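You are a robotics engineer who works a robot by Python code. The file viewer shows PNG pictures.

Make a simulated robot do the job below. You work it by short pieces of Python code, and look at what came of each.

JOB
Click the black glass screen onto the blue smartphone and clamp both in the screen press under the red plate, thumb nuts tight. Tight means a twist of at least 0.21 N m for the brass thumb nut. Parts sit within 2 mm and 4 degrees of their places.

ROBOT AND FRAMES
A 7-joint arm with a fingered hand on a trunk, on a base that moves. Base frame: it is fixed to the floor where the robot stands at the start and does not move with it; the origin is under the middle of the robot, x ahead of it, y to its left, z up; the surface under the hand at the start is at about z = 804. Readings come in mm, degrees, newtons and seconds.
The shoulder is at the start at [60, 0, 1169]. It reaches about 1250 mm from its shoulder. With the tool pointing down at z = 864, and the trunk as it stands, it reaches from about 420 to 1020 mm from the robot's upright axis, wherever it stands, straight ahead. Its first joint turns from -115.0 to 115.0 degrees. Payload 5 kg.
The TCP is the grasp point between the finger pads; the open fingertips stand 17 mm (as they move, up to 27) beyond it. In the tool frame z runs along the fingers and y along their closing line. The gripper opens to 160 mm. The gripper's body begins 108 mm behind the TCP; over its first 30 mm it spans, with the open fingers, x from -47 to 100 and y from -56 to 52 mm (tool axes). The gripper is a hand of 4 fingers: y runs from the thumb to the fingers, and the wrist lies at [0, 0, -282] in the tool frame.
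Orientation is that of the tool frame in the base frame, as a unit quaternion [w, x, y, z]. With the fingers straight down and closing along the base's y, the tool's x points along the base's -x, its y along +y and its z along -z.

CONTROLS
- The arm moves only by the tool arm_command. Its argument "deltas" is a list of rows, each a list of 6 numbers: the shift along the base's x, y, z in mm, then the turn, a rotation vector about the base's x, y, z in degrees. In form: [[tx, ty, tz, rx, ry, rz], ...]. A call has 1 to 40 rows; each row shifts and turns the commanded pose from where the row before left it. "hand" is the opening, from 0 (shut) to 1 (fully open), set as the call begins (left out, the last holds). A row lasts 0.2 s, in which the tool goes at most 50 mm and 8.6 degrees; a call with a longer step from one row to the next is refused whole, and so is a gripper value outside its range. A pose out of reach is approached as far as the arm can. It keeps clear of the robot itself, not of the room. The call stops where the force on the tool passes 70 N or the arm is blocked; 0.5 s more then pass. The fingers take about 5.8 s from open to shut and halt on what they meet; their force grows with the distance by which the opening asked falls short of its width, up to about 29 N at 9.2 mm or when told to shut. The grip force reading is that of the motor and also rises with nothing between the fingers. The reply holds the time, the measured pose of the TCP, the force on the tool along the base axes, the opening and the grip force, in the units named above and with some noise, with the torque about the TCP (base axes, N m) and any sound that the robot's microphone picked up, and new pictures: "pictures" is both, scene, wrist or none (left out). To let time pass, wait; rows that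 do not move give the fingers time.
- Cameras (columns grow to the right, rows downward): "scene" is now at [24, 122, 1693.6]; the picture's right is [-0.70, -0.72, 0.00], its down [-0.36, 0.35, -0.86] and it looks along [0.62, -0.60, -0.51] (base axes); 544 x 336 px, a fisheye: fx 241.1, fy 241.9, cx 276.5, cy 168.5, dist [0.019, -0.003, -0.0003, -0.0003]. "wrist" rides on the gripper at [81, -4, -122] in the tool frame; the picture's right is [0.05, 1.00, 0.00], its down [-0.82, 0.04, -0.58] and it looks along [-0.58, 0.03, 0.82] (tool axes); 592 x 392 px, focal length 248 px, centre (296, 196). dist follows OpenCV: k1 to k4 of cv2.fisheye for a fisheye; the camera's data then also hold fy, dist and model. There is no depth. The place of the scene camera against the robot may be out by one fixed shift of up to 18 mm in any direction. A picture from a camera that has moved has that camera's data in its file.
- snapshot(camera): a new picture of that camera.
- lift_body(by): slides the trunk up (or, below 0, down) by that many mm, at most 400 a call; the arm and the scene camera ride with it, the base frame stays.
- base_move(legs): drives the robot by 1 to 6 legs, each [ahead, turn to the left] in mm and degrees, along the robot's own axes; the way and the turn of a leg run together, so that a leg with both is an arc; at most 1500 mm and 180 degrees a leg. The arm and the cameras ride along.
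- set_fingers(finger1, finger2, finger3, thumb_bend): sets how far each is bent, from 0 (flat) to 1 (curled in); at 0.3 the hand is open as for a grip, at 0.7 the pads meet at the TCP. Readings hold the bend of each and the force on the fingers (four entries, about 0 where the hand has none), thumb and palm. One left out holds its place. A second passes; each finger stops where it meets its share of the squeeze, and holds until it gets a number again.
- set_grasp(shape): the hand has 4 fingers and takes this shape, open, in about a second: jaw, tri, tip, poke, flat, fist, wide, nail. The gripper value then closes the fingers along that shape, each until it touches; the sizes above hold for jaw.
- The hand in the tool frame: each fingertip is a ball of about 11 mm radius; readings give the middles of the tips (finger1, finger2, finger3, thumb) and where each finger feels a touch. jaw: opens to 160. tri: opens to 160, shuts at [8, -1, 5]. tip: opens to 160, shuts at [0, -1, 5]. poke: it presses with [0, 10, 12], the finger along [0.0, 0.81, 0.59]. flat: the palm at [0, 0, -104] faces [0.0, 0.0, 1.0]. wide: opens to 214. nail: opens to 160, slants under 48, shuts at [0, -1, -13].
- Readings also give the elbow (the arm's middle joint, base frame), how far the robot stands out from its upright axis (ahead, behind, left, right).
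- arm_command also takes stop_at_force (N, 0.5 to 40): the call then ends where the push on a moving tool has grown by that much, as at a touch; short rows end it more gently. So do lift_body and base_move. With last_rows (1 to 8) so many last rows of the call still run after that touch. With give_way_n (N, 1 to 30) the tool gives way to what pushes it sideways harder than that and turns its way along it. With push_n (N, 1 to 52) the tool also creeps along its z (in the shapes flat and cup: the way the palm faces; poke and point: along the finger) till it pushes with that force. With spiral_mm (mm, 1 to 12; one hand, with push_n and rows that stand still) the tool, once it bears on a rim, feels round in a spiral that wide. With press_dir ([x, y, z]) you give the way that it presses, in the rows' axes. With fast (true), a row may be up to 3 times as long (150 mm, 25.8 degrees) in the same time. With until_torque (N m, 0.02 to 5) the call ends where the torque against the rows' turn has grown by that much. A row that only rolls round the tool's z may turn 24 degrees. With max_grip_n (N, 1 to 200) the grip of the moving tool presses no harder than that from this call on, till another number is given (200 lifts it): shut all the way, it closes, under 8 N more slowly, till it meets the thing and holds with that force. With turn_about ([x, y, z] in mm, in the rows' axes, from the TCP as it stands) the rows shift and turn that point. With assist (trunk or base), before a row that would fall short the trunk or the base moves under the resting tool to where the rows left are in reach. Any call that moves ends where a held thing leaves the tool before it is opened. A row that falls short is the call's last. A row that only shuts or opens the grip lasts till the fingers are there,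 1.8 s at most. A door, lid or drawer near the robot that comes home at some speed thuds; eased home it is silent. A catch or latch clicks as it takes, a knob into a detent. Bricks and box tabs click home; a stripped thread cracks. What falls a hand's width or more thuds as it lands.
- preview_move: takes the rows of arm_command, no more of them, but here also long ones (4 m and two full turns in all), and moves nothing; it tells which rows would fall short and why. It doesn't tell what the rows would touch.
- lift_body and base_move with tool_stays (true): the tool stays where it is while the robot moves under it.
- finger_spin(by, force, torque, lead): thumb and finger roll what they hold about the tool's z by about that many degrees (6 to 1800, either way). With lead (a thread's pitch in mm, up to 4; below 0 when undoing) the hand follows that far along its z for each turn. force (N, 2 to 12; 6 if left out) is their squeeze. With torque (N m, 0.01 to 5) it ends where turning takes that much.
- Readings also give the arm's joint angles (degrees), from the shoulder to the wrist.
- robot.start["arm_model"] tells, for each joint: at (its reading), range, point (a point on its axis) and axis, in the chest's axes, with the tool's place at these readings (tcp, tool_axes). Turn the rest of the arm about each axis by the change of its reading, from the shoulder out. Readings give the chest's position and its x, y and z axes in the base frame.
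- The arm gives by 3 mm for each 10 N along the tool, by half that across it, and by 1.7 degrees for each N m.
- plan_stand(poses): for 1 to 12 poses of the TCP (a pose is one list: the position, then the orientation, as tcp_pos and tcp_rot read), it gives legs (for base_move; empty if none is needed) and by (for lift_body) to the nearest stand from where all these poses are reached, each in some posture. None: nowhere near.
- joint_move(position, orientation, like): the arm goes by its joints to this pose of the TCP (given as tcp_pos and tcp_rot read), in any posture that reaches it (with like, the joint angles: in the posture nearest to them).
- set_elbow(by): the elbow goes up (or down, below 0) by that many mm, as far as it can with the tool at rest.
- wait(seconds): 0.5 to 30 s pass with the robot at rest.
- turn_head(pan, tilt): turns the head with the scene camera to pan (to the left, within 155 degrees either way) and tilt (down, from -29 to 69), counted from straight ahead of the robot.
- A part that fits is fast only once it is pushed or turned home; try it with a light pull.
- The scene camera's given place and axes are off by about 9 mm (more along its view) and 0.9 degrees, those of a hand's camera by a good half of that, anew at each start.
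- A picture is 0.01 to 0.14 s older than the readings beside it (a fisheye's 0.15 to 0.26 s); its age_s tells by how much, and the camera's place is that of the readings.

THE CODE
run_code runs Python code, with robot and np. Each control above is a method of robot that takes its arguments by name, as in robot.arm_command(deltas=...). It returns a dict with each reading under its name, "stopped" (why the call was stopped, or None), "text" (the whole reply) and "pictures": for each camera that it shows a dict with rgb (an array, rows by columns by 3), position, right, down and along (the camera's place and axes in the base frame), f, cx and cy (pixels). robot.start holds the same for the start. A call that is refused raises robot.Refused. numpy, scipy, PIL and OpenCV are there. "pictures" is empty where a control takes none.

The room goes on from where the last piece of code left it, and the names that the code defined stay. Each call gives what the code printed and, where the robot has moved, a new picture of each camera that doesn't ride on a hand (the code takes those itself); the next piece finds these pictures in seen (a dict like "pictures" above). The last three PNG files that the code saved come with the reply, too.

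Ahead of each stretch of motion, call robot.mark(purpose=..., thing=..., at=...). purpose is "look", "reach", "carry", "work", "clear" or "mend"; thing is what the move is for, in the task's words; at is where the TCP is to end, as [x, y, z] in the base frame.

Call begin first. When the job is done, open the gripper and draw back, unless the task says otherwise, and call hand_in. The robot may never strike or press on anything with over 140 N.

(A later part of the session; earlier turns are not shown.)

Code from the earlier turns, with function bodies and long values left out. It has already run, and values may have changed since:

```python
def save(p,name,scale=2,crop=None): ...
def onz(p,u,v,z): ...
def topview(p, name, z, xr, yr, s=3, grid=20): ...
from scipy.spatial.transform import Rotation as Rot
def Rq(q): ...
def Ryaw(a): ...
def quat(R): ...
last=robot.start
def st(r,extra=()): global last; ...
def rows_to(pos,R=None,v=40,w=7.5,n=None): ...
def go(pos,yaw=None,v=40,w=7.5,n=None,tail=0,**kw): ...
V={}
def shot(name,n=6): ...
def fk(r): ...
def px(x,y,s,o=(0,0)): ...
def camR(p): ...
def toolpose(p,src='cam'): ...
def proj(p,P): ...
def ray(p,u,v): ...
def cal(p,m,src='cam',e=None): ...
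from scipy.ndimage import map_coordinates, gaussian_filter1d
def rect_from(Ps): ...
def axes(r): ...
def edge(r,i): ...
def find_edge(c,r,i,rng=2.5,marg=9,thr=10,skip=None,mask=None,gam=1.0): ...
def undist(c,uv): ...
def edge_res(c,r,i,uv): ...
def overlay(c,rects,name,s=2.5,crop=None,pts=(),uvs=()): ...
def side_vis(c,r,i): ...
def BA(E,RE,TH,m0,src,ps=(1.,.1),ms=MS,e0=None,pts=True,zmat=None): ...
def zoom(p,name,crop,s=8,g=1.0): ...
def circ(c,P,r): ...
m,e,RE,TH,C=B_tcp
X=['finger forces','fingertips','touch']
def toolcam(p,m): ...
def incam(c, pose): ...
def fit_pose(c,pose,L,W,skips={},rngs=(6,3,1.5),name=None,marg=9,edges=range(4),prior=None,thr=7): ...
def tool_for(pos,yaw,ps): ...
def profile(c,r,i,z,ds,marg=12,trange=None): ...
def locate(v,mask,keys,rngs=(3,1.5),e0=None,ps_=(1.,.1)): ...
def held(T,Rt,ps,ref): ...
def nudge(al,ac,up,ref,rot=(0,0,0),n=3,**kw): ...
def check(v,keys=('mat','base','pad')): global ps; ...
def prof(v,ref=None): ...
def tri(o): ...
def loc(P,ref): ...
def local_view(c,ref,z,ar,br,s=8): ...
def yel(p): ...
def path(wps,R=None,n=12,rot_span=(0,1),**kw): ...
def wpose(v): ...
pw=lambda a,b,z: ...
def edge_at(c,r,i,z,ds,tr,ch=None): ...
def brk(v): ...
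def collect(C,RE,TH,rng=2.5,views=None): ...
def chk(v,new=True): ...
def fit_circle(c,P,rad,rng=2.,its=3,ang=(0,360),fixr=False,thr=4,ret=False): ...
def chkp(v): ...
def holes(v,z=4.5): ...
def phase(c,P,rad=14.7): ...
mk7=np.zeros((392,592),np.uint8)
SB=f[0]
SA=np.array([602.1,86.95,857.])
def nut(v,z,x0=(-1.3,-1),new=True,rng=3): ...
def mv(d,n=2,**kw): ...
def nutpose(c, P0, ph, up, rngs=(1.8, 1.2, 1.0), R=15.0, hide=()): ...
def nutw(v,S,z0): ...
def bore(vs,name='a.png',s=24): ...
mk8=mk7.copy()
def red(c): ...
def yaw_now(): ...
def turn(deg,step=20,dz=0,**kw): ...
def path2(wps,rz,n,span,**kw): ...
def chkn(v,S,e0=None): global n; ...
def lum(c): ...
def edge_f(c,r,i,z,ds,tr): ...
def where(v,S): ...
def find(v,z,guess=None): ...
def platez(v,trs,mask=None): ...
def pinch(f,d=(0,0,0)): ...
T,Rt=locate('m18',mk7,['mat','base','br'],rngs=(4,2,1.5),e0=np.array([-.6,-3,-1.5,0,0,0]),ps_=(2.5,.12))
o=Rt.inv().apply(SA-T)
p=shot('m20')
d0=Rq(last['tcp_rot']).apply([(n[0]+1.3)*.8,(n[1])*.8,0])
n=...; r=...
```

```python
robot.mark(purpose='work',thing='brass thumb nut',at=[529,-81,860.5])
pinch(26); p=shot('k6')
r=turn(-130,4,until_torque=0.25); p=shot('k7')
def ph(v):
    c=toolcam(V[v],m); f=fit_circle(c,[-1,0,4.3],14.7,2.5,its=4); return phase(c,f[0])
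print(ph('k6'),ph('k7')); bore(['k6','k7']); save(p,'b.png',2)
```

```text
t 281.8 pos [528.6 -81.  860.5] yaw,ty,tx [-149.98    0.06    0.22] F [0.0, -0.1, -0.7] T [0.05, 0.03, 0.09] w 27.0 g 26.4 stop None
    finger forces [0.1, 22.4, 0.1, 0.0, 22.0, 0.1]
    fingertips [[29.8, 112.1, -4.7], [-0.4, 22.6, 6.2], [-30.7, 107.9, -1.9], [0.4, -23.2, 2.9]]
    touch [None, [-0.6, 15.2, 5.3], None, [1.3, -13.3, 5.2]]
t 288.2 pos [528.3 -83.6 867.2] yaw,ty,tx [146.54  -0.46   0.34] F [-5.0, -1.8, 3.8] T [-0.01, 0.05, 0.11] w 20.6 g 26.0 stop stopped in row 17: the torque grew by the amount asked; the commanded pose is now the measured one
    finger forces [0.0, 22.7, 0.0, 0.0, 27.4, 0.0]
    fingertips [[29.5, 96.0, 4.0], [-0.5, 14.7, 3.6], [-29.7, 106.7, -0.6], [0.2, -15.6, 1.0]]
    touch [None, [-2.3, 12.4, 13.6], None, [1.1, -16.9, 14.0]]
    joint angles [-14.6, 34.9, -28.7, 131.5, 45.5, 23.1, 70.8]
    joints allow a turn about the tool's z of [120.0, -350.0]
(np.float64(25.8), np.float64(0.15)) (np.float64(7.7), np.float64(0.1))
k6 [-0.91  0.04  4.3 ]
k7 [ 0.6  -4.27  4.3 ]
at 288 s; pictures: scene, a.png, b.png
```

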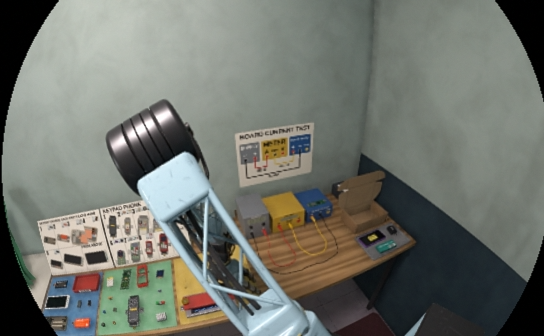

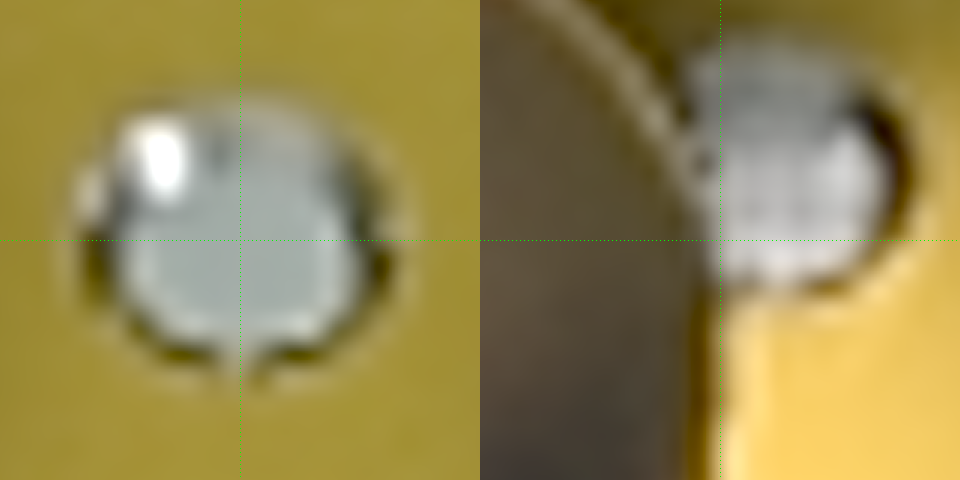

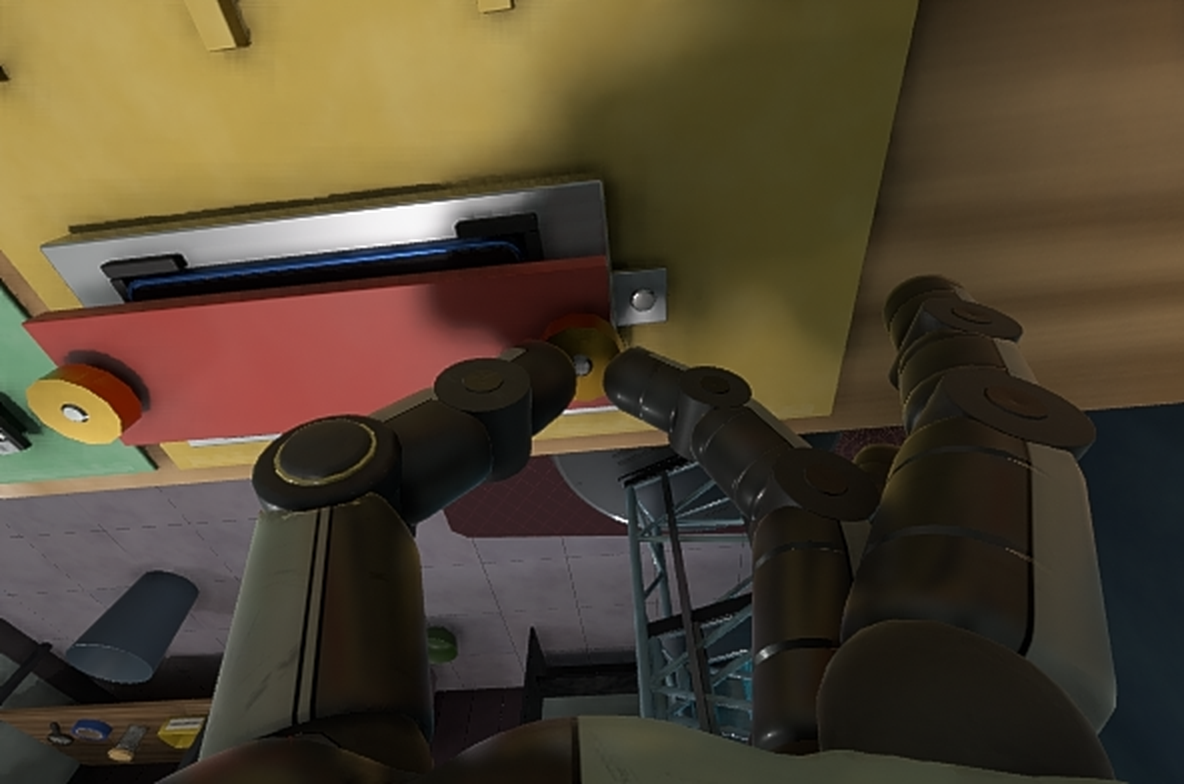

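```python
st(robot.arm_command(deltas=[[0]*6],hand=0.255)); p=shot('k8')
robot.mark(purpose='reach',thing='brass thumb nut',at=[602,88,859])
def Rroll(yaw,roll): return Ryaw(yaw)*Rot.from_euler('x',-roll,degrees=True)
Rn=Rroll(176,5); print('thumb',Rn.apply([0,-24,4]),'finger',Rn.apply([0,22,6]))
tg=np.r_[SA[:2],875]-Rn.apply([-1.2,-.3,5])+[0,2,0]
path([[529,-82,885],[552,-28,898],[595,72,895],tg],Rn,n=10)
def rel(v,S,e0=None):
    p=shot(v); T,Rt=locate(v,mk8,['mat','br'],rngs=(5,2.5,1.5),e0=e0,ps_=(2.5,.1))
    Rr=Rq(last['tcp_rot']); c=cal(p,m,'tcp',np.array([0,0,-.7,0,0,0])); G=np.array(last['tcp_pos'])+[0,0,-.7]+Rr.apply([-1.2,-.3,5]); best=None
    th=np.radians(np.arange(0,360,7.5)); D=np.stack([np.cos(th),np.sin(th),0*th],1)
    for x in np.arange(-7,8,1.):
        for y in np.arange(-7,8,1.):
            P=np.array([G[0]+x,G[1]+y,855.6]); uv=proj(c,P+np.array([13.8,15.7])[:,None,None]*D)
            pr=np.stack([map_coordinates(c['rgbf'][...,k],[uv[...,1],uv[...,0]],order=1) for k in range(3)],-1); s=np.sqrt(np.linalg.norm(pr[0]-pr[1],axis=1)).mean()
            if best is None or s>best[0]: best=(s,P)
    f=fit_circle(c,best[1],14.7,1.6); print(v,f,'nut - pinch',f[0]-G,'phase',phase(c,f[0])); overlay(c,[],'a.png',2.5,pts=[f[0],G]); return f[0]-G
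d=rel('m21',SA)
```

```text
t 289.9 pos [528.5 -83.5 867.5] yaw,ty,tx [146.54  -0.43   0.23] F [0.3, 0.0, -0.5] T [0.01, 0.0, -0.01] w 41.7 g 0.1 stop None
thumb [ 1.64 23.5  -6.08] finger [ -1.57 -22.38  -4.06]
t 292.4 pos [604.   88.7 880.9] yaw,ty,tx [176.     0.41  -5.26] F [-0.3, 0.3, 0.1] T [0.01, 0.0, 0.02] w 41.7 g 0.0 stop None
locate m21 [ 1.95 -1.85  0.58 -0.   -0.    0.05] cost 25.0 [('mat', 2, 119), ('br', 0, 20), ('br', 2, 11)]
m21 (array([598.56,  94.47, 855.6 ]), np.float64(15.56), 0.67, 50) nut - pinch [ -4.23   5.84 -19.59] phase (np.float64(20.3), np.float64(0.13))
at 292 s; pictures: scene, a.png
```

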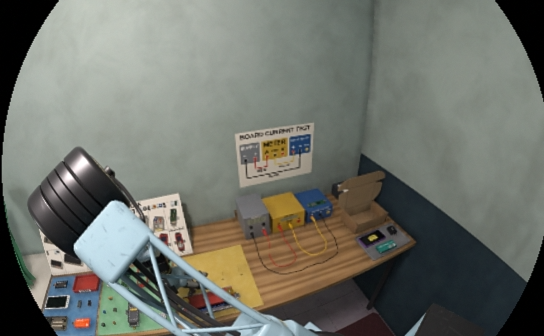

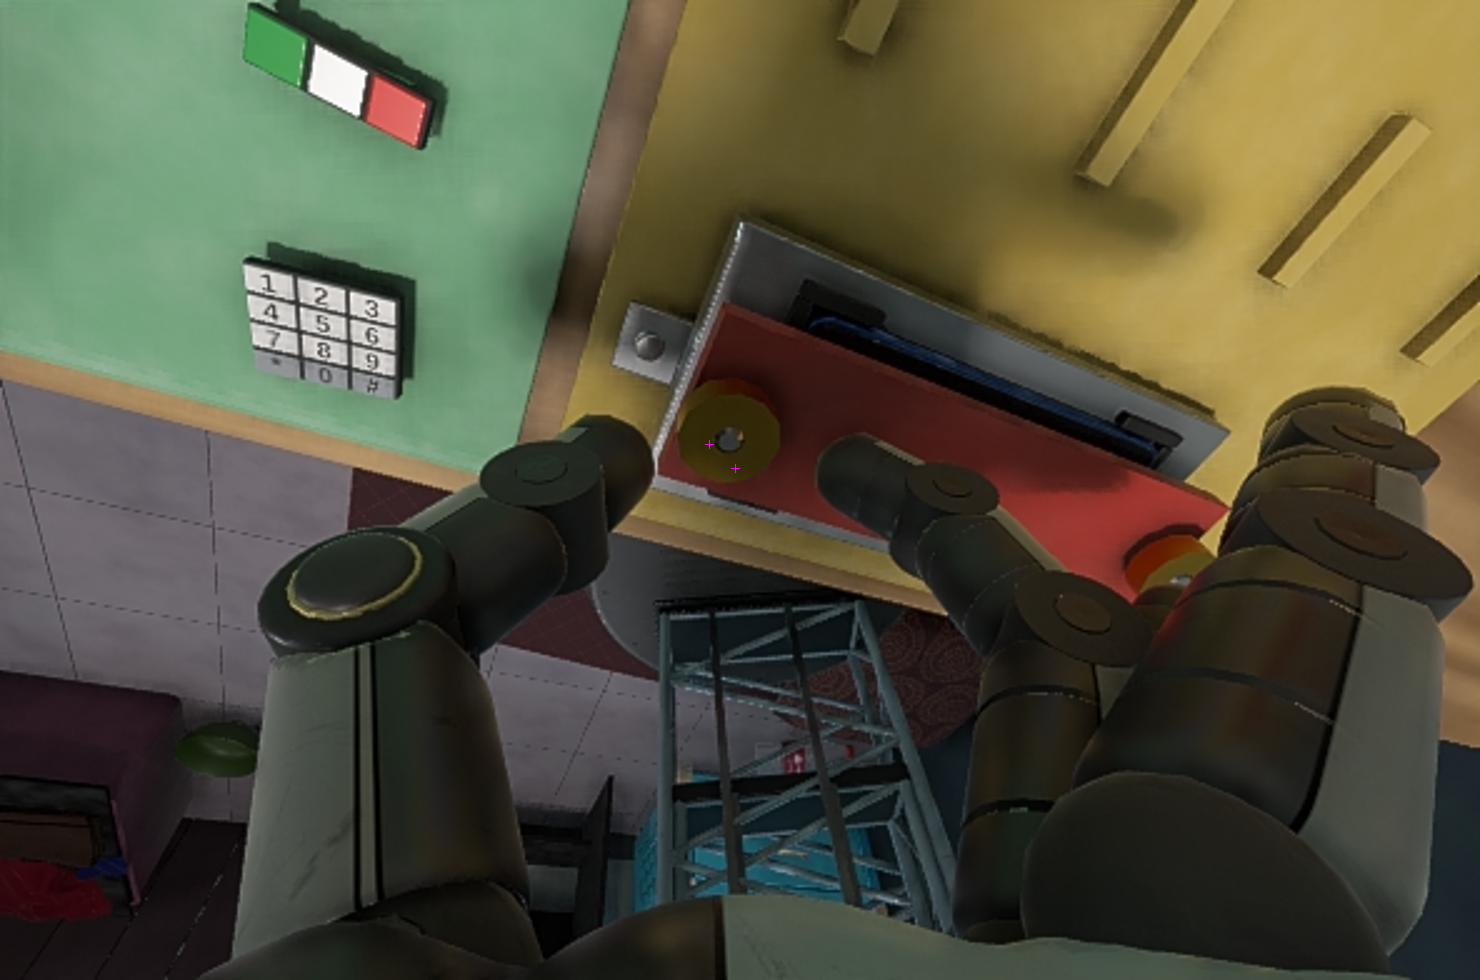

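```python
def rel(v,uv=None,new=True):
    p=dict(shot(v) if new else V[v]); f=p['rgbf']; y=np.clip(f[...,1]-f[...,2],0,None)/(f.sum(-1)+15)*600; p['rgbf']=np.stack([y,0*y,0*y],-1)
    Rr=Rq(p['rot']); c=cal(p,m,'tcp',np.array([0,0,-.7,0,0,0])); G=p['tcp']+[0,0,-.7]+Rr.apply([-1.2,-.3,5]); best=None
    th=np.radians(np.arange(0,360,7.5)); D=np.stack([np.cos(th),np.sin(th),0*th],1)
    for x in np.arange(-7,8,.5):
        for y_ in np.arange(-7,8,.5):
            P=np.array([G[0]+x,G[1]+y_,855.6]); u=proj(c,P+np.array([1,2.5,3.5,5.5,8])[:,None,None]*D); pr=map_coordinates(y,[u[...,1],u[...,0]],order=1); s=pr[3:].mean()-pr[:3].mean()
            if best is None or s>best[0]: best=(s,P)
    c['rgbf']=f; g=fit_circle(c,best[1],14.7,1.6); print(v,best[1],g,'nut - pinch',g[0]-G,'phase',phase(c,g[0])); overlay(c,[],'a.png',2.5,pts=[g[0],G]); return g[0]-G
d=rel('m21',new=False)
r=st(robot.arm_command(deltas=[[d[0]*.4,d[1]*.4,-4.5,0,0,0]]*2+[[0,0,-4,0,0,0]]*2+[[0,0,-1.2,0,0,0]]*7,stop_at_force=2),X); d=rel('m22')
```

```text
m21 [599.79  88.62 855.6 ] (array([599.6 ,  88.54, 855.6 ]), np.float64(14.84), 0.18, 72) nut - pinch [ -3.19  -0.08 -19.59] phase (np.float64(17.4), np.float64(0.12))
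t 295.1 pos [600.4  89.8 857.4] yaw,ty,tx [176.     0.41  -5.26] F [0.3, -1.0, 2.0] T [-0.14, 0.02, 0.0] w 40.5 g 0.1 stop stopped in row 11: the force on the tool changed by as much as was asked; the commanded pose now lies on the row's line, as far along as the tool got
    finger forces [0.0, 2.1, 0.0, 0.0, 0.0, 0.1]
    fingertips [[29.7, 125.6, -15.4], [-0.1, 31.8, 7.0], [-30.1, 122.0, -12.4], [0.2, -34.7, 4.3]]
    touch [None, [-0.1, 29.8, 18.7], None, None]
m22 [599.69  89.22 855.6 ] (array([599.4 ,  88.99, 855.6 ]), np.float64(14.75), 0.24, 72) nut - pinch [ 0.21 -0.73  3.91] phase (np.float64(18.1), np.float64(0.24))
at 295 s; pictures: scene, a.png
```

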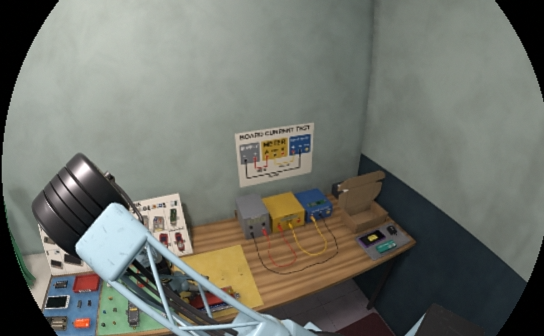

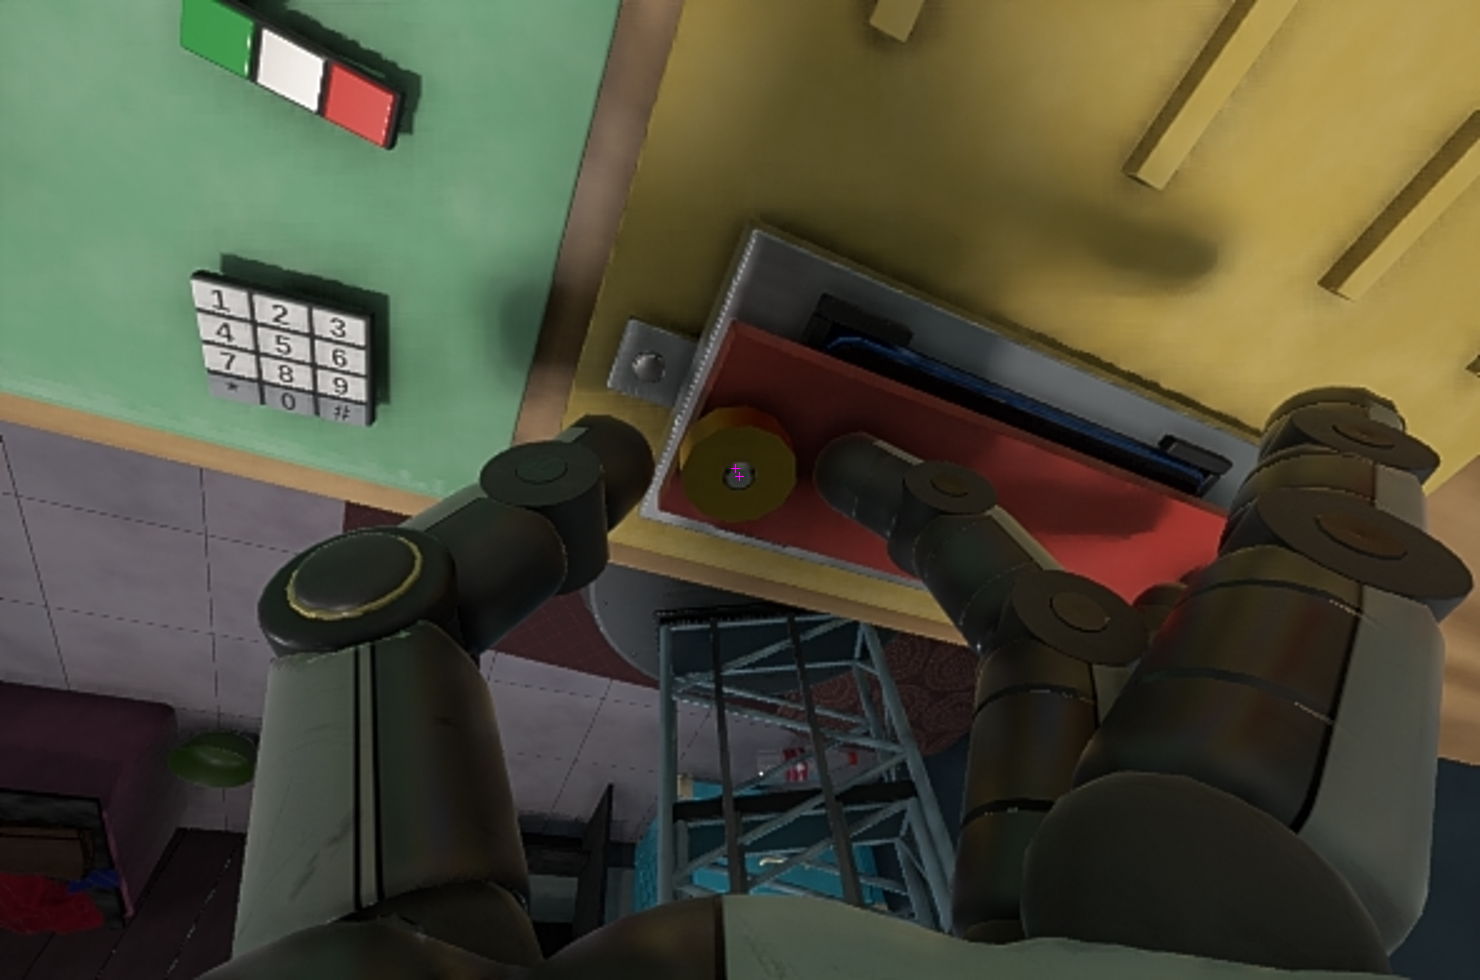

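```python
robot.mark(purpose='work',thing='brass thumb nut',at=[600.5,89.5,859])
pinch(26,(0,-.4,1.5)); rel('m23')
for k in range(6):
    r=turn(-6,2)
    if r['ft_torque'][2]>=.32 or r['stopped'] or r.get('heard') or r['gripper_width']<21: break
rel('m24')
```

```text
t 296.3 pos [602.1  89.1 858. ] yaw,ty,tx [175.88   0.29  -4.92] F [0.5, -0.1, -0.4] T [0.03, 0.0, -0.07] w 23.5 g 25.5 stop None
    finger forces [0.0, 20.1, 0.0, 0.0, 20.5, 0.0]
    fingertips [[30.1, 118.4, -10.3], [-0.1, 21.8, 5.5], [-30.1, 118.8, -9.6], [-0.3, -23.9, 3.9]]
    touch [None, [1.7, 15.0, 5.9], None, [-0.9, -13.7, 4.8]]
m23 [600.9   89.06 855.6 ] (array([600.34,  88.66, 855.6 ]), np.float64(14.71), 0.39, 70) nut - pinch [-0.55 -0.39  3.31] phase (np.float64(20.9), np.float64(0.1))
t 297.4 pos [602.   89.5 858. ] yaw,ty,tx [170.04   0.9   -4.99] F [1.5, -2.7, 0.2] T [0.0, 0.03, 0.19] w 23.4 g 25.9 stop None
    finger forces [0.0, 24.6, 0.0, 0.0, 22.3, 0.1]
    fingertips [[30.2, 100.2, 2.8], [-0.1, 21.8, 5.5], [-30.1, 95.2, 4.1], [-0.2, -22.8, 3.4]]
    touch [None, [0.4, 14.9, 5.2], None, [-0.3, -12.9, 5.2]]
    joint angles [-37.1, 41.8, -30.9, 119.7, 33.0, 29.0, 82.8]
    joints allow a turn about the tool's z of [120.0, -340.0]
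t 298.3 pos [602.4  89.3 857.8] yaw,ty,tx [164.53   1.35  -4.79] F [-1.1, -1.0, 0.3] T [-0.02, 0.03, 0.23] w 23.4 g 25.6 stop None
    finger forces [0.0, 25.8, 0.0, 0.0, 23.2, 0.1]
    fingertips [[30.4, 99.3, 2.9], [-0.1, 21.8, 5.5], [-29.8, 93.9, 5.0], [-0.2, -22.8, 3.4]]
    touch [None, [0.1, 14.9, 6.3], None, [-0.2, -14.3, 5.1]]
    joint angles [-37.9, 42.4, -32.2, 119.2, 34.6, 30.2, 87.0]
    joints allow a turn about the tool's z of [110.0, -350.0]
t 299.3 pos [602.   89.6 857.9] yaw,ty,tx [158.27   1.85  -4.78] F [0.0, -1.1, -0.2] T [0.01, 0.01, 0.08] w 23.4 g 26.3 stop None
    finger forces [0.0, 24.5, 0.0, 0.0, 23.4, 0.0]
    fingertips [[30.4, 99.3, 2.9], [-0.1, 21.8, 5.5], [-29.8, 93.9, 5.0], [-0.2, -22.8, 3.4]]
    touch [None, [0.3, 14.9, 5.1], None, [-0.1, -14.7, 5.1]]
    joint angles [-38.9, 43.0, -33.6, 119.0, 36.2, 31.5, 91.8]
    joints allow a turn about the tool's z of [100.0, -350.0]
t 300.1 pos [601.3  88.6 857.3] yaw,ty,tx [152.41   2.4   -4.49] F [1.9, -1.9, 0.9] T [0.05, 0.01, 0.16] w 23.2 g 26.1 stop None
    finger forces [0.1, 24.4, 0.1, 0.0, 23.3, 0.0]
    fingertips [[30.4, 99.3, 2.9], [-0.1, 21.8, 5.5], [-29.8, 93.9, 5.0], [-0.2, -22.8, 3.4]]
    touch [None, [-0.1, 14.8, 4.6], None, [-0.1, -13.8, 5.7]]
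    joint angles [-39.7, 43.5, -34.9, 118.7, 37.7, 32.7, 96.1]
    joints allow a turn about the tool's z of [100.0, -360.0]
t 301.0 pos [600.8  89.  857.5] yaw,ty,tx [146.61   2.84  -4.29] F [1.1, -3.6, -1.0] T [-0.03, -0.01, 0.31] w 23.3 g 26.3 stop None
    finger forces [0.0, 25.8, 0.0, 0.1, 23.4, 0.0]
    fingertips [[30.4, 99.3, 2.9], [-0.1, 21.8, 5.5], [-29.8, 93.9, 5.0], [-0.2, -22.8, 3.4]]
    touch [None, [-0.7, 14.5, 5.2], None, [0.4, -14.2, 5.1]]
    joint angles [-40.5, 44.1, -36.1, 118.5, 39.3, 33.8, 100.7]
    joints allow a turn about the tool's z of [90.0, -360.0]
t 302.3 pos [600.8  89.  857.5] yaw,ty,tx [140.7    3.2   -3.85] F [1.0, -1.5, 0.2] T [0.0, 0.04, 0.43] w 23.3 g 25.9 stop None
    finger forces [0.0, 26.4, 0.0, 0.0, 25.5, 0.0]
    fingertips [[30.4, 99.3, 2.9], [-0.1, 21.8, 5.5], [-29.8, 93.9, 5.0], [-0.2, -22.8, 3.4]]
    touch [None, [-0.6, 15.0, 5.8], None, [0.6, -14.5, 5.0]]
    joint angles [-41.2, 44.7, -37.3, 118.2, 40.8, 35.0, 105.1]
    joints allow a turn about the tool's z of [90.0, -360.0]
m24 [600.78  88.16 855.6 ] (array([600.2 ,  88.37, 855.6 ]), np.float64(14.84), 0.5, 68) nut - pinch [ 0.42 -1.29  3.81] phase (np.float64(23.7), np.float64(0.21))
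at 302 s; pictures: scene, a.png
```

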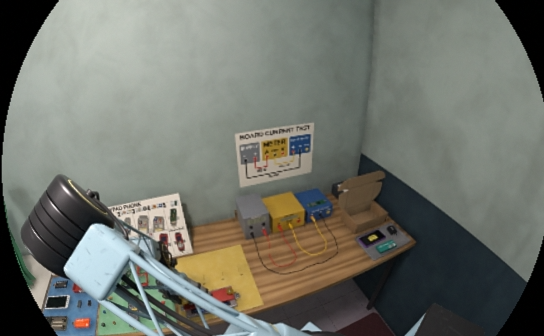

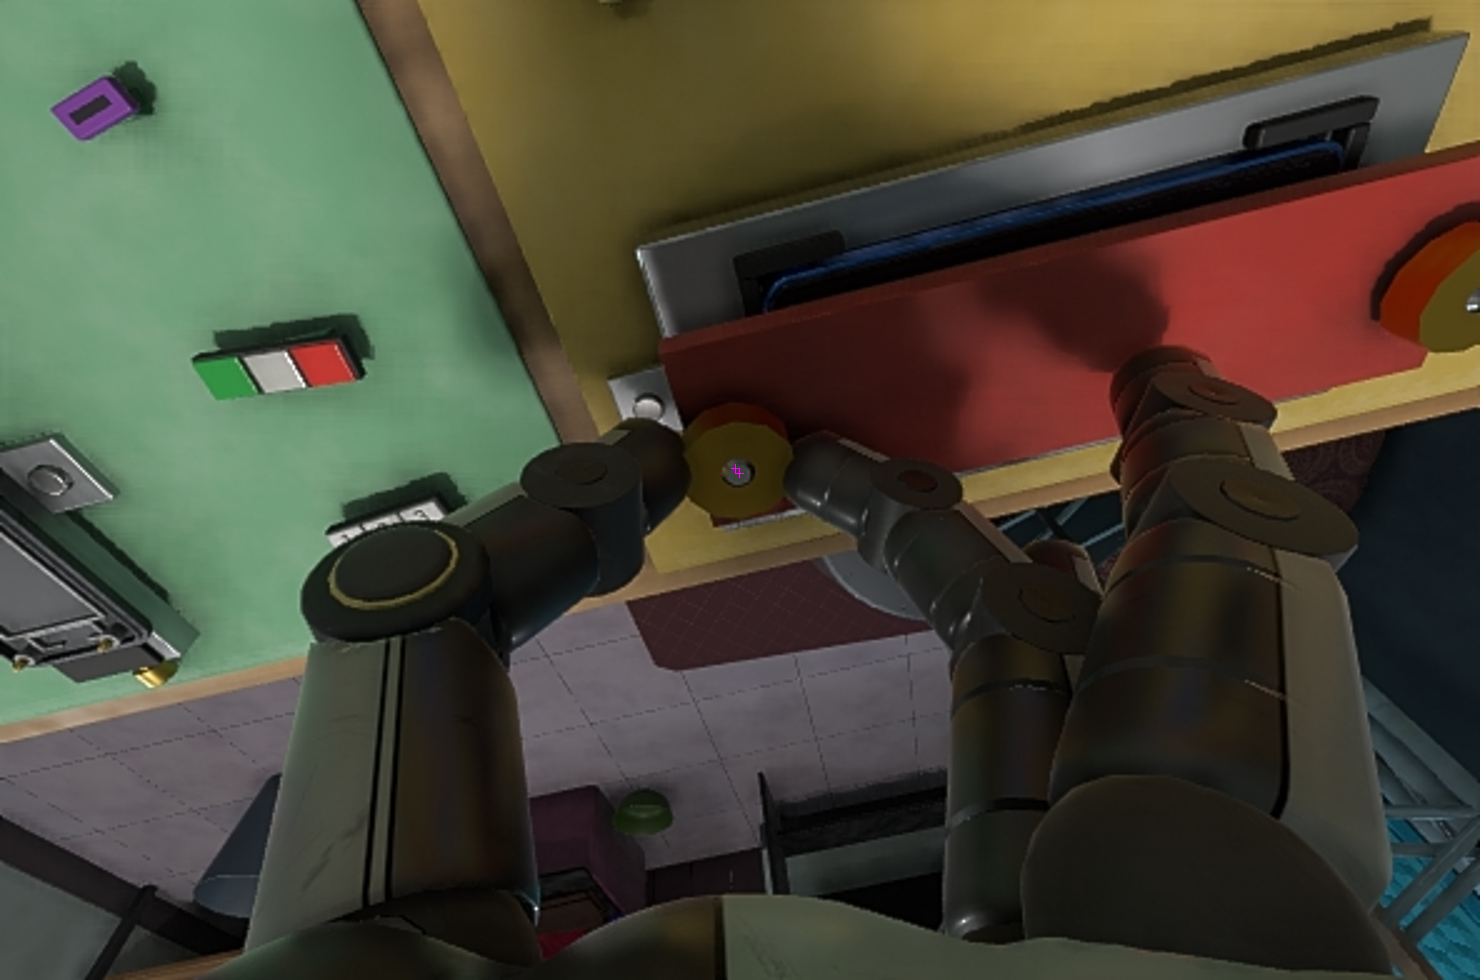

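```python
robot.mark(purpose='clear',thing='brass thumb nut',at=[601,89,885])
st(robot.arm_command(deltas=[[0]*6],hand=0.255)); rel('m25')
st(robot.arm_command(deltas=[[0,0,7,0,0,3],[0,0,11,0,0,8],[0,0,10,0,0,8]]))
robot.mark(purpose='reach',thing='brass thumb nut',at=[529,-81.5,858])
Rn=Rroll(8,5); tg=np.r_[SB[:2],875]-Rn.apply([-1.2,-.3,5])+[.5,.5,0]
rows=path2([[585,48,899],[536,-66,895],tg],368-159.7,25,(0,1)); r=st(robot.arm_command(deltas=rows))
d=rel('k9')
if np.linalg.norm(d[:2])<5:
    r=st(robot.arm_command(deltas=[[d[0]*.4,d[1]*.4,-4.5,0,0,0]]*2+[[0,0,-4,0,0,0]]*2+[[0,0,-1.2,0,0,0]]*8,stop_at_force=2),X); d=rel('k10')
```

```text
t 304.7 pos [600.5  89.7 858.3] yaw,ty,tx [139.94   3.23  -3.83] F [0.3, 0.5, -0.2] T [0.0, 0.04, -0.02] w 41.8 g 0.0 stop None
m25 [600.49  89.87 855.6 ] (array([600.22,  89.68, 855.6 ]), np.float64(14.98), 0.38, 72) nut - pinch [ 0.72 -0.69  3.01] phase (np.float64(26.5), np.float64(0.22))
t 305.6 pos [599.4  88.1 885.9] yaw,ty,tx [158.95   1.58  -4.72] F [0.1, 0.0, 1.3] T [0.0, 0.0, -0.01] w 41.8 g 0.1 stop None
t 311.0 pos [530.6 -80.7 880. ] yaw,ty,tx [7.32 0.55 5.02] F [-0.4, -0.8, 0.9] T [0.0, 0.03, 0.01] w 41.8 g 0.1 stop None
k9 [531.28 -80.41 855.6 ] (array([531.23, -80.79, 855.6 ]), np.float64(14.79), 0.22, 72) nut - pinch [ -0.56  -0.38 -18.69] phase (np.float64(12.3), np.float64(0.17))
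t 313.9 pos [530.4 -80.1 856.6] yaw,ty,tx [7.09 0.66 5.13] F [0.5, -0.3, 0.2] T [0.0, 0.0, 0.0] w 42.0 g 0.0 stop stopped in row 12: the force on the tool changed by as much as was asked; the commanded pose now lies on the row's line, as far along as the tool got
    finger forces [0.0, 0.4, 0.0, 0.0, 0.0, 0.0]
    fingertips [[29.7, 124.7, -15.6], [0.8, 31.3, 6.4], [-29.6, 125.3, -14.4], [-0.2, -33.2, 3.4]]
    touch [None, [0.9, 29.9, 18.4], None, None]
k10 [532.07 -79.8  855.6 ] (array([532.29, -79.97, 855.6 ]), np.float64(14.75), 0.21, 72) nut - pinch [ 0.72 -0.17  4.71] phase (np.float64(12.6), np.float64(0.19))
at 314 s; pictures: scene, a.png
```

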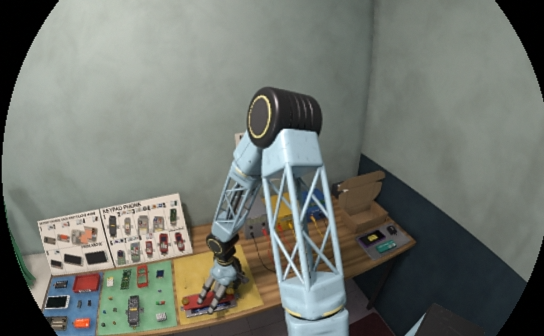

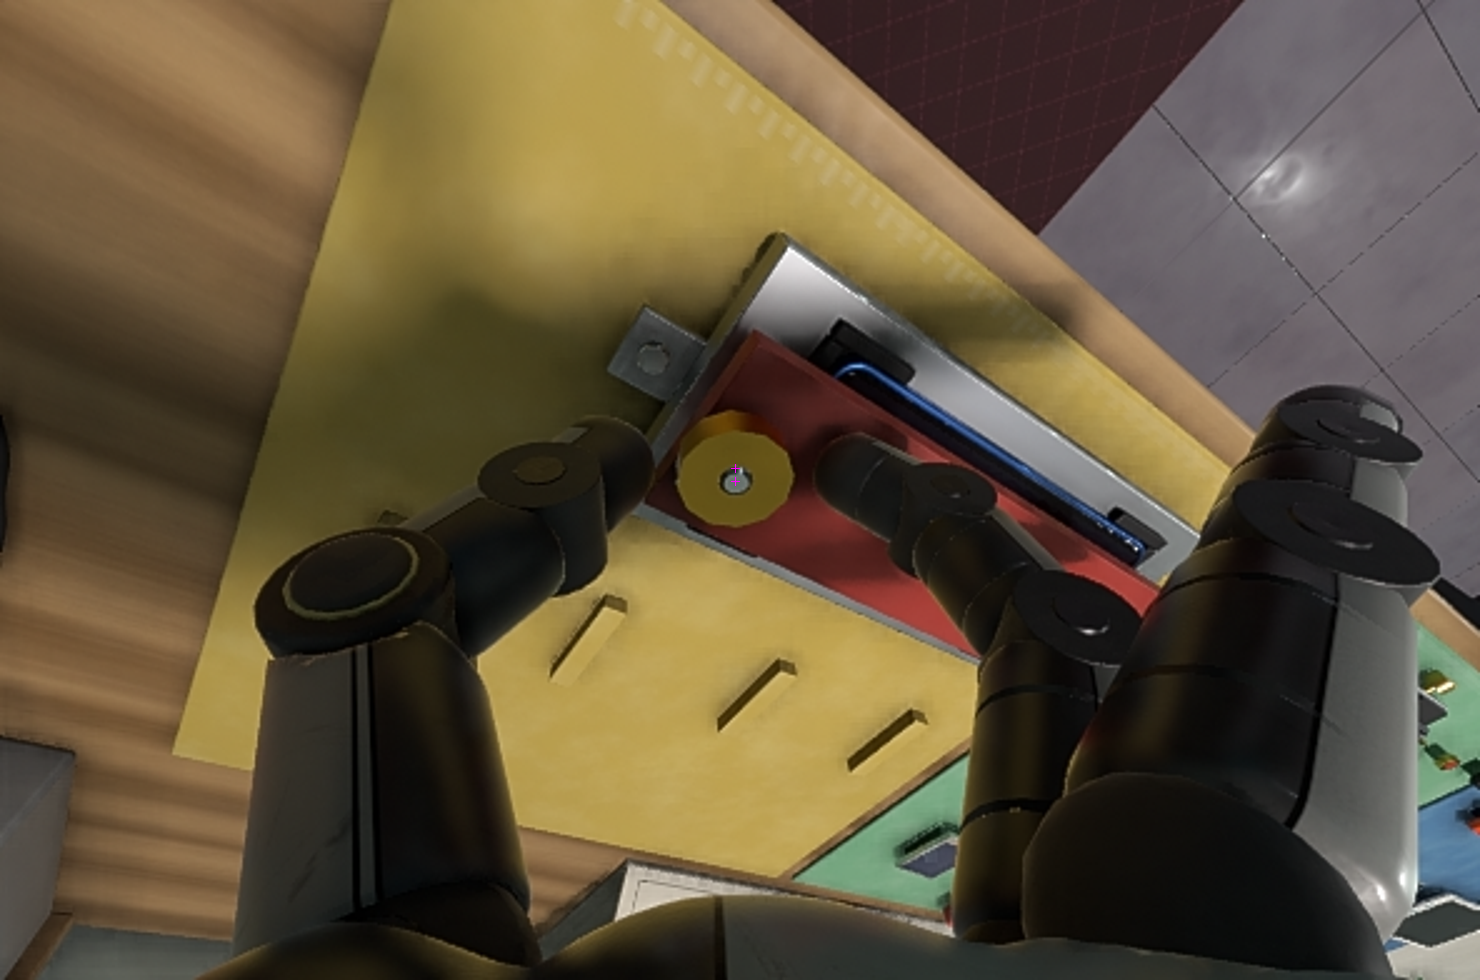

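```python
robot.mark(purpose='work',thing='brass thumb nut',at=[530.4,-80.2,858])
pinch(26,(0,-.1,1.3)); rel('k11')
for k in range(10):
    r=st(robot.arm_command(deltas=[[0,0,0,0,0,-1.7]]*3))
    rel('k12_%d'%k)
    if r['ft_torque'][2]>=.37 or r['stopped'] or r.get('heard') or r['gripper_width']<21: break
print([last.get(k) for k in X])
```

```text
t 315.1 pos [529.5 -82.2 858.6] yaw,ty,tx [7.2  0.67 5.13] F [0.6, 0.9, 0.0] T [0.05, 0.01, -0.01] w 24.4 g 26.2 stop None
    finger forces [0.0, 6.8, 0.0, 0.0, 5.5, 0.0]
    fingertips [[30.5, 124.0, -14.1], [-0.1, 21.6, 6.3], [-30.0, 122.7, -12.9], [0.3, -25.1, 4.2]]
    touch [None, [-0.8, 13.7, 5.8], None, [1.4, -14.4, 4.9]]
k11 [531.67 -81.9  855.6 ] (array([531.75, -81.69, 855.6 ]), np.float64(14.75), 0.33, 72) nut - pinch [1.08 0.2  2.71] phase (np.float64(13.5), np.float64(0.16))
t 316.2 pos [528.3 -82.1 858. ] yaw,ty,tx [2.28 0.22 5.15] F [-1.3, 1.9, 0.0] T [0.02, 0.02, 0.15] w 24.7 g 26.2 stop None
k12_0 [530.49 -81.9  855.6 ] (array([530.79, -81.68, 855.6 ]), np.float64(14.8), 0.41, 71) nut - pinch [1.3  0.22 3.31] phase (np.float64(5.0), np.float64(0.21))
t 317.2 pos [528.3 -82.  858. ] yaw,ty,tx [-2.4  -0.23  5.27] F [-0.1, 0.5, 0.7] T [0.0, -0.03, 0.29] w 24.7 g 25.9 stop None
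k12_1 [530.51 -81.89 855.6 ] (array([530.87, -81.84, 855.6 ]), np.float64(14.79), 0.39, 71) nut - pinch [1.36 0.05 3.31] phase (np.float64(1.4), np.float64(0.17))
t 318.3 pos [528.2 -82.  858.1] yaw,ty,tx [-7.55 -0.58  5.25] F [0.8, 1.7, 0.2] T [0.03, -0.03, 0.32] w 24.7 g 25.2 stop None
k12_2 [530.4 -82.  855.6] (array([530.72, -82.12, 855.6 ]), np.float64(14.79), 0.41, 69) nut - pinch [ 1.32 -0.12  3.21] phase (np.float64(26.0), np.float64(0.15))
t 319.1 pos [528.4 -81.9 858.1] yaw,ty,tx [-12.48  -1.03   5.19] F [-0.7, -1.3, -0.6] T [0.02, -0.04, 0.32] w 24.7 g 26.2 stop None
k12_3 [530.6 -82.  855.6] (array([530.86, -82.26, 855.6 ]), np.float64(14.79), 0.4, 70) nut - pinch [ 1.26 -0.26  3.21] phase (np.float64(20.8), np.float64(0.14))
t 319.9 pos [528.3 -81.9 858. ] yaw,ty,tx [-17.55  -1.6    5.09] F [0.1, 0.2, 0.2] T [0.01, 0.01, 0.37] w 24.7 g 25.6 stop None
k12_4 [530.49 -82.6  855.6 ] (array([530.7 , -82.47, 855.6 ]), np.float64(14.79), 0.42, 69) nut - pinch [ 1.21 -0.37  3.31] phase (np.float64(17.7), np.float64(0.13))
[[0.0, 26.5, 0.0, 0.0, 26.4, 0.1], [[29.6, 100.9, 3.3], [0.3, 20.9, 6.1], [-30.1, 94.7, 5.1], [-0.2, -24.0, 3.3]], [None, [-1.4, 15.0, 5.6], None, [0.9, -14.9, 3.7]]]
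at 320 s; pictures: scene, a.png
```

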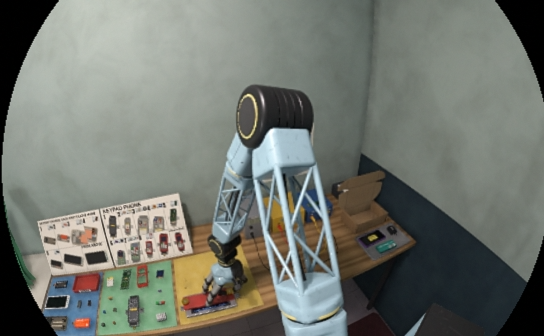

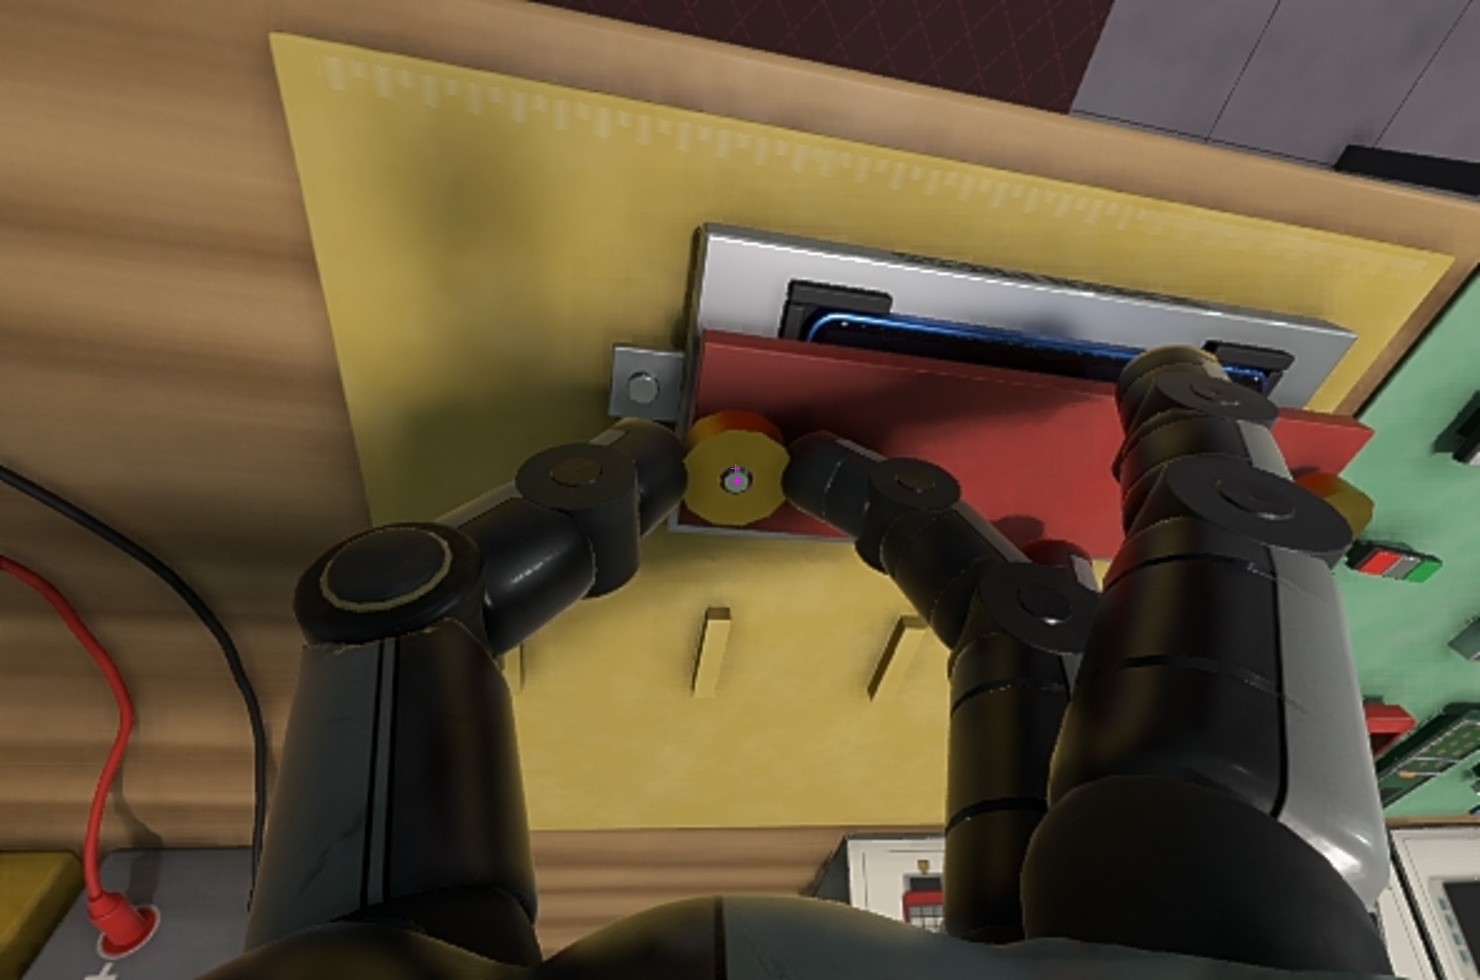

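```python
r=st(robot.arm_command(deltas=[[0,0,0,0,0,-1.6]]*5)); rel('k13')
if not r.get('heard') and r['ft_torque'][2]>.3:
    robot.mark(purpose='clear',thing='brass thumb nut',at=[545,-45,985])
    st(robot.arm_command(deltas=[[0]*6],hand=0.27)); rel('k14')
```

```text
t 321.1 pos [528.2 -81.8 858.4] yaw,ty,tx [-25.48  -2.23   4.67] F [2.4, 0.4, -0.3] T [-0.02, -0.01, 0.39] w 24.4 g 26.0 stop None
k13 [530.35 -82.68 855.6 ] (array([530.65, -82.79, 855.6 ]), np.float64(14.83), 0.42, 70) nut - pinch [ 1.3  -0.61  2.91] phase (np.float64(7.8), np.float64(0.13))
t 322.8 pos [528.6 -81.7 857.9] yaw,ty,tx [-26.17  -2.26   4.65] F [0.9, 0.5, 1.0] T [0.01, 0.02, -0.03] w 45.1 g 0.0 stop None
k14 [530.24 -81.59 855.6 ] (array([530.48, -81.61, 855.6 ]), np.float64(14.71), 0.27, 72) nut - pinch [0.74 0.49 3.41] phase (np.float64(12.9), np.float64(0.21))
at 323 s; pictures: scene, a.png
```

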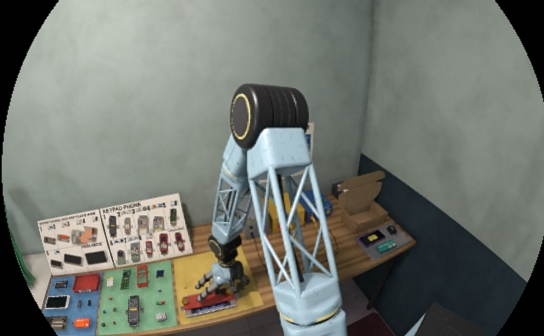

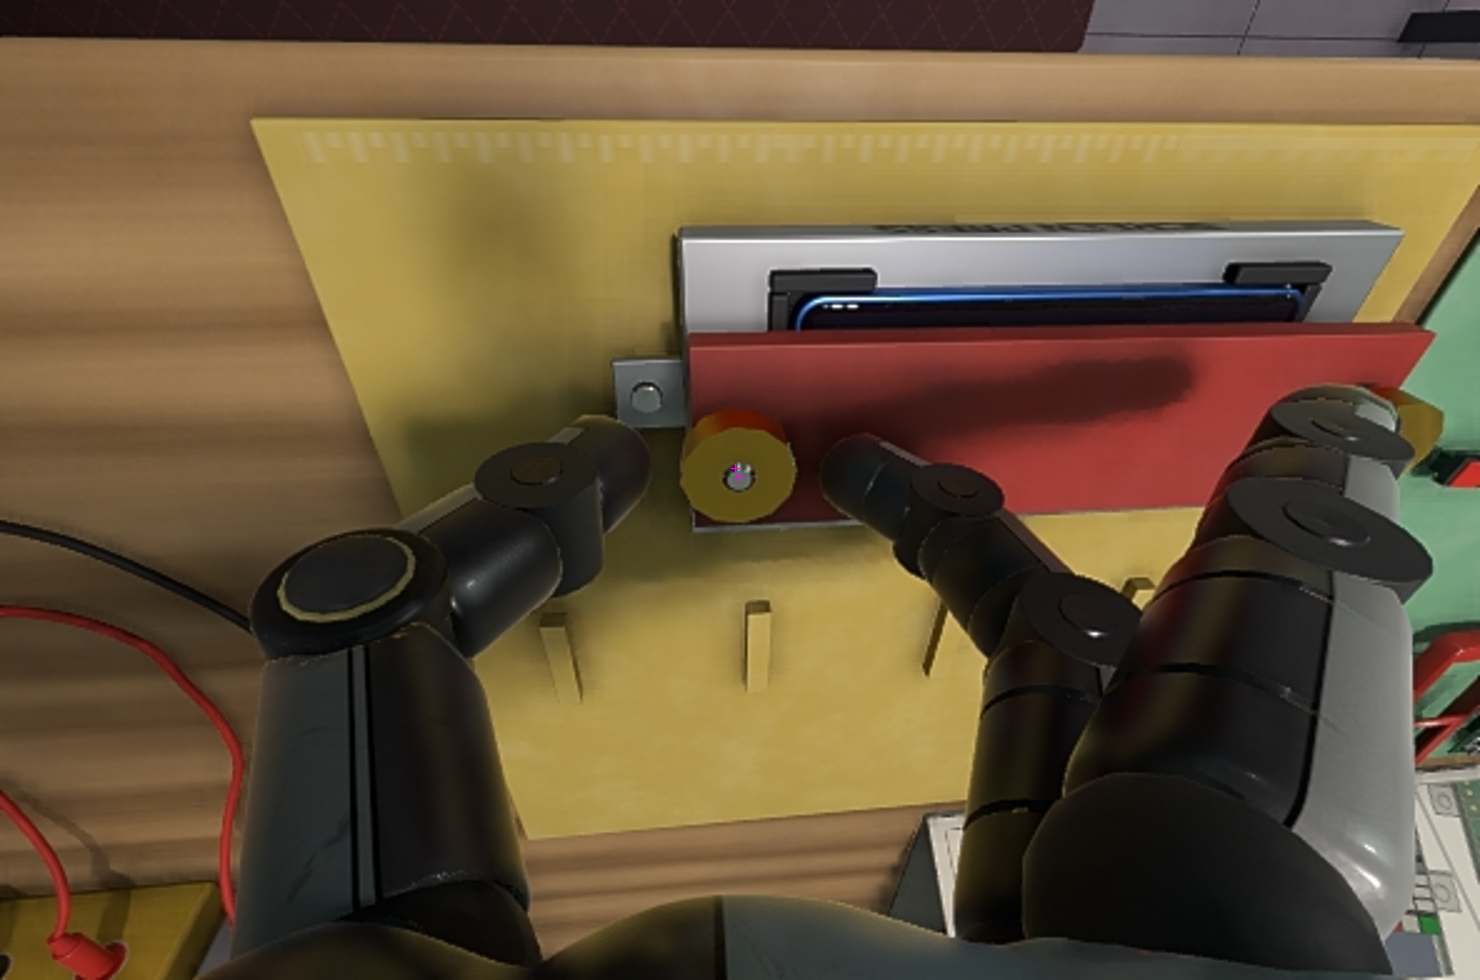

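```python
robot.mark(purpose='clear',thing='brass thumb nut',at=[545,-45,985])
r=path([[529,-81,890],[545,-45,985]],-26.,n=8)
p=shot('end'); save(p,'a.png',2)
print(last['text'])
```

```text
t 324.9 pos [542.3 -43.7 985.9] yaw,ty,tx [-26.35   0.11   0.03] F [0.4, -1.1, 0.0] T [0.03, -0.04, 0.02] w 45.1 g 0.0 stop None
time: 324.9
tcp_pos: [542.3, -43.7, 985.9]
tcp_rot: [-0.001, 0.228, 0.974, 0.0]
ft_force: [0.4, -1.1, 0.0]
ft_torque: [0.03, -0.04, 0.02]
gripper_width: 45.1
grip_force: 0.0
shape: tip
bend: [0.02, 0.59, 0.01, 0.59]
finger forces: [0.0, 0.0, 0.1, 0.0, 0.1, 0.1]
fingertips: [[29.9, 124.9, -14.9], [0.0, 31.6, 6.2], [-29.4, 124.8, -15.5], [0.3, -34.4, 4.1]]
joint angles: [27.9, 20.5, 25.9, 128.7, -16.1, 34.0, -53.7]
elbow: [258.6, -81.2, 1625.1]
joints allow a turn about the tool's z of: [300.0, -160.0]
trunk travel left (down, up): [-525.0, 465.0]
robot x, y, heading: [-1.4, 1.8, -0.0]
stands out: [641.0, 310.0, 350.0, 350.0]
chest position: [0.2, 0.1, 1173.8]
chest axes: [[1.0, 0.0, 0.0002], [0.0, 1.0, 0.0], [-0.0002, 0.0, 1.0]]
head pan, tilt: [-44.1, 30.4]
at 325 s; pictures: scene, a.png
```

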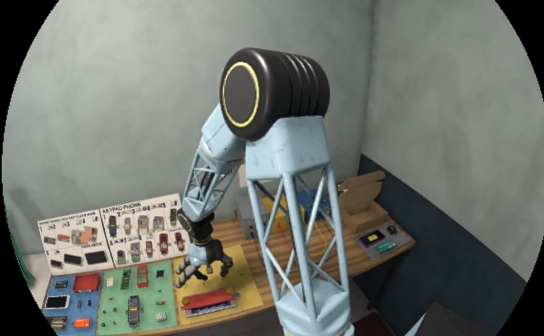

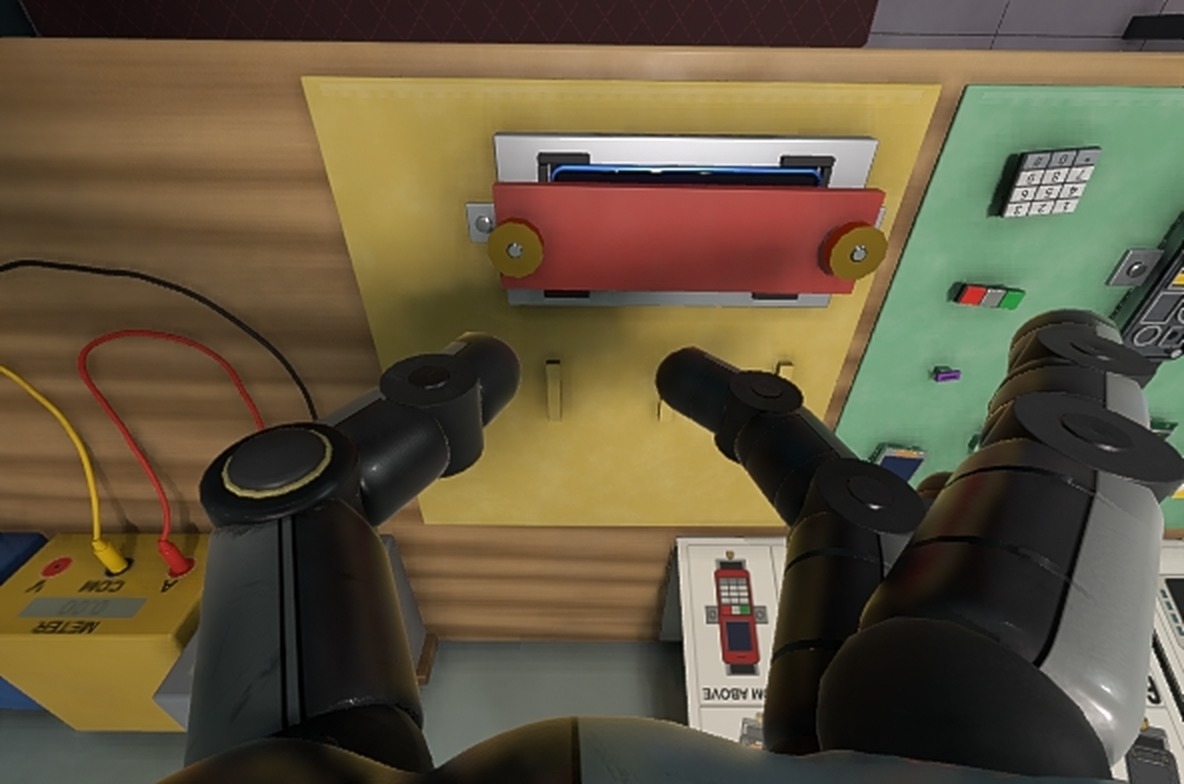

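Request:
hand_in()

```text
Handed in.
```

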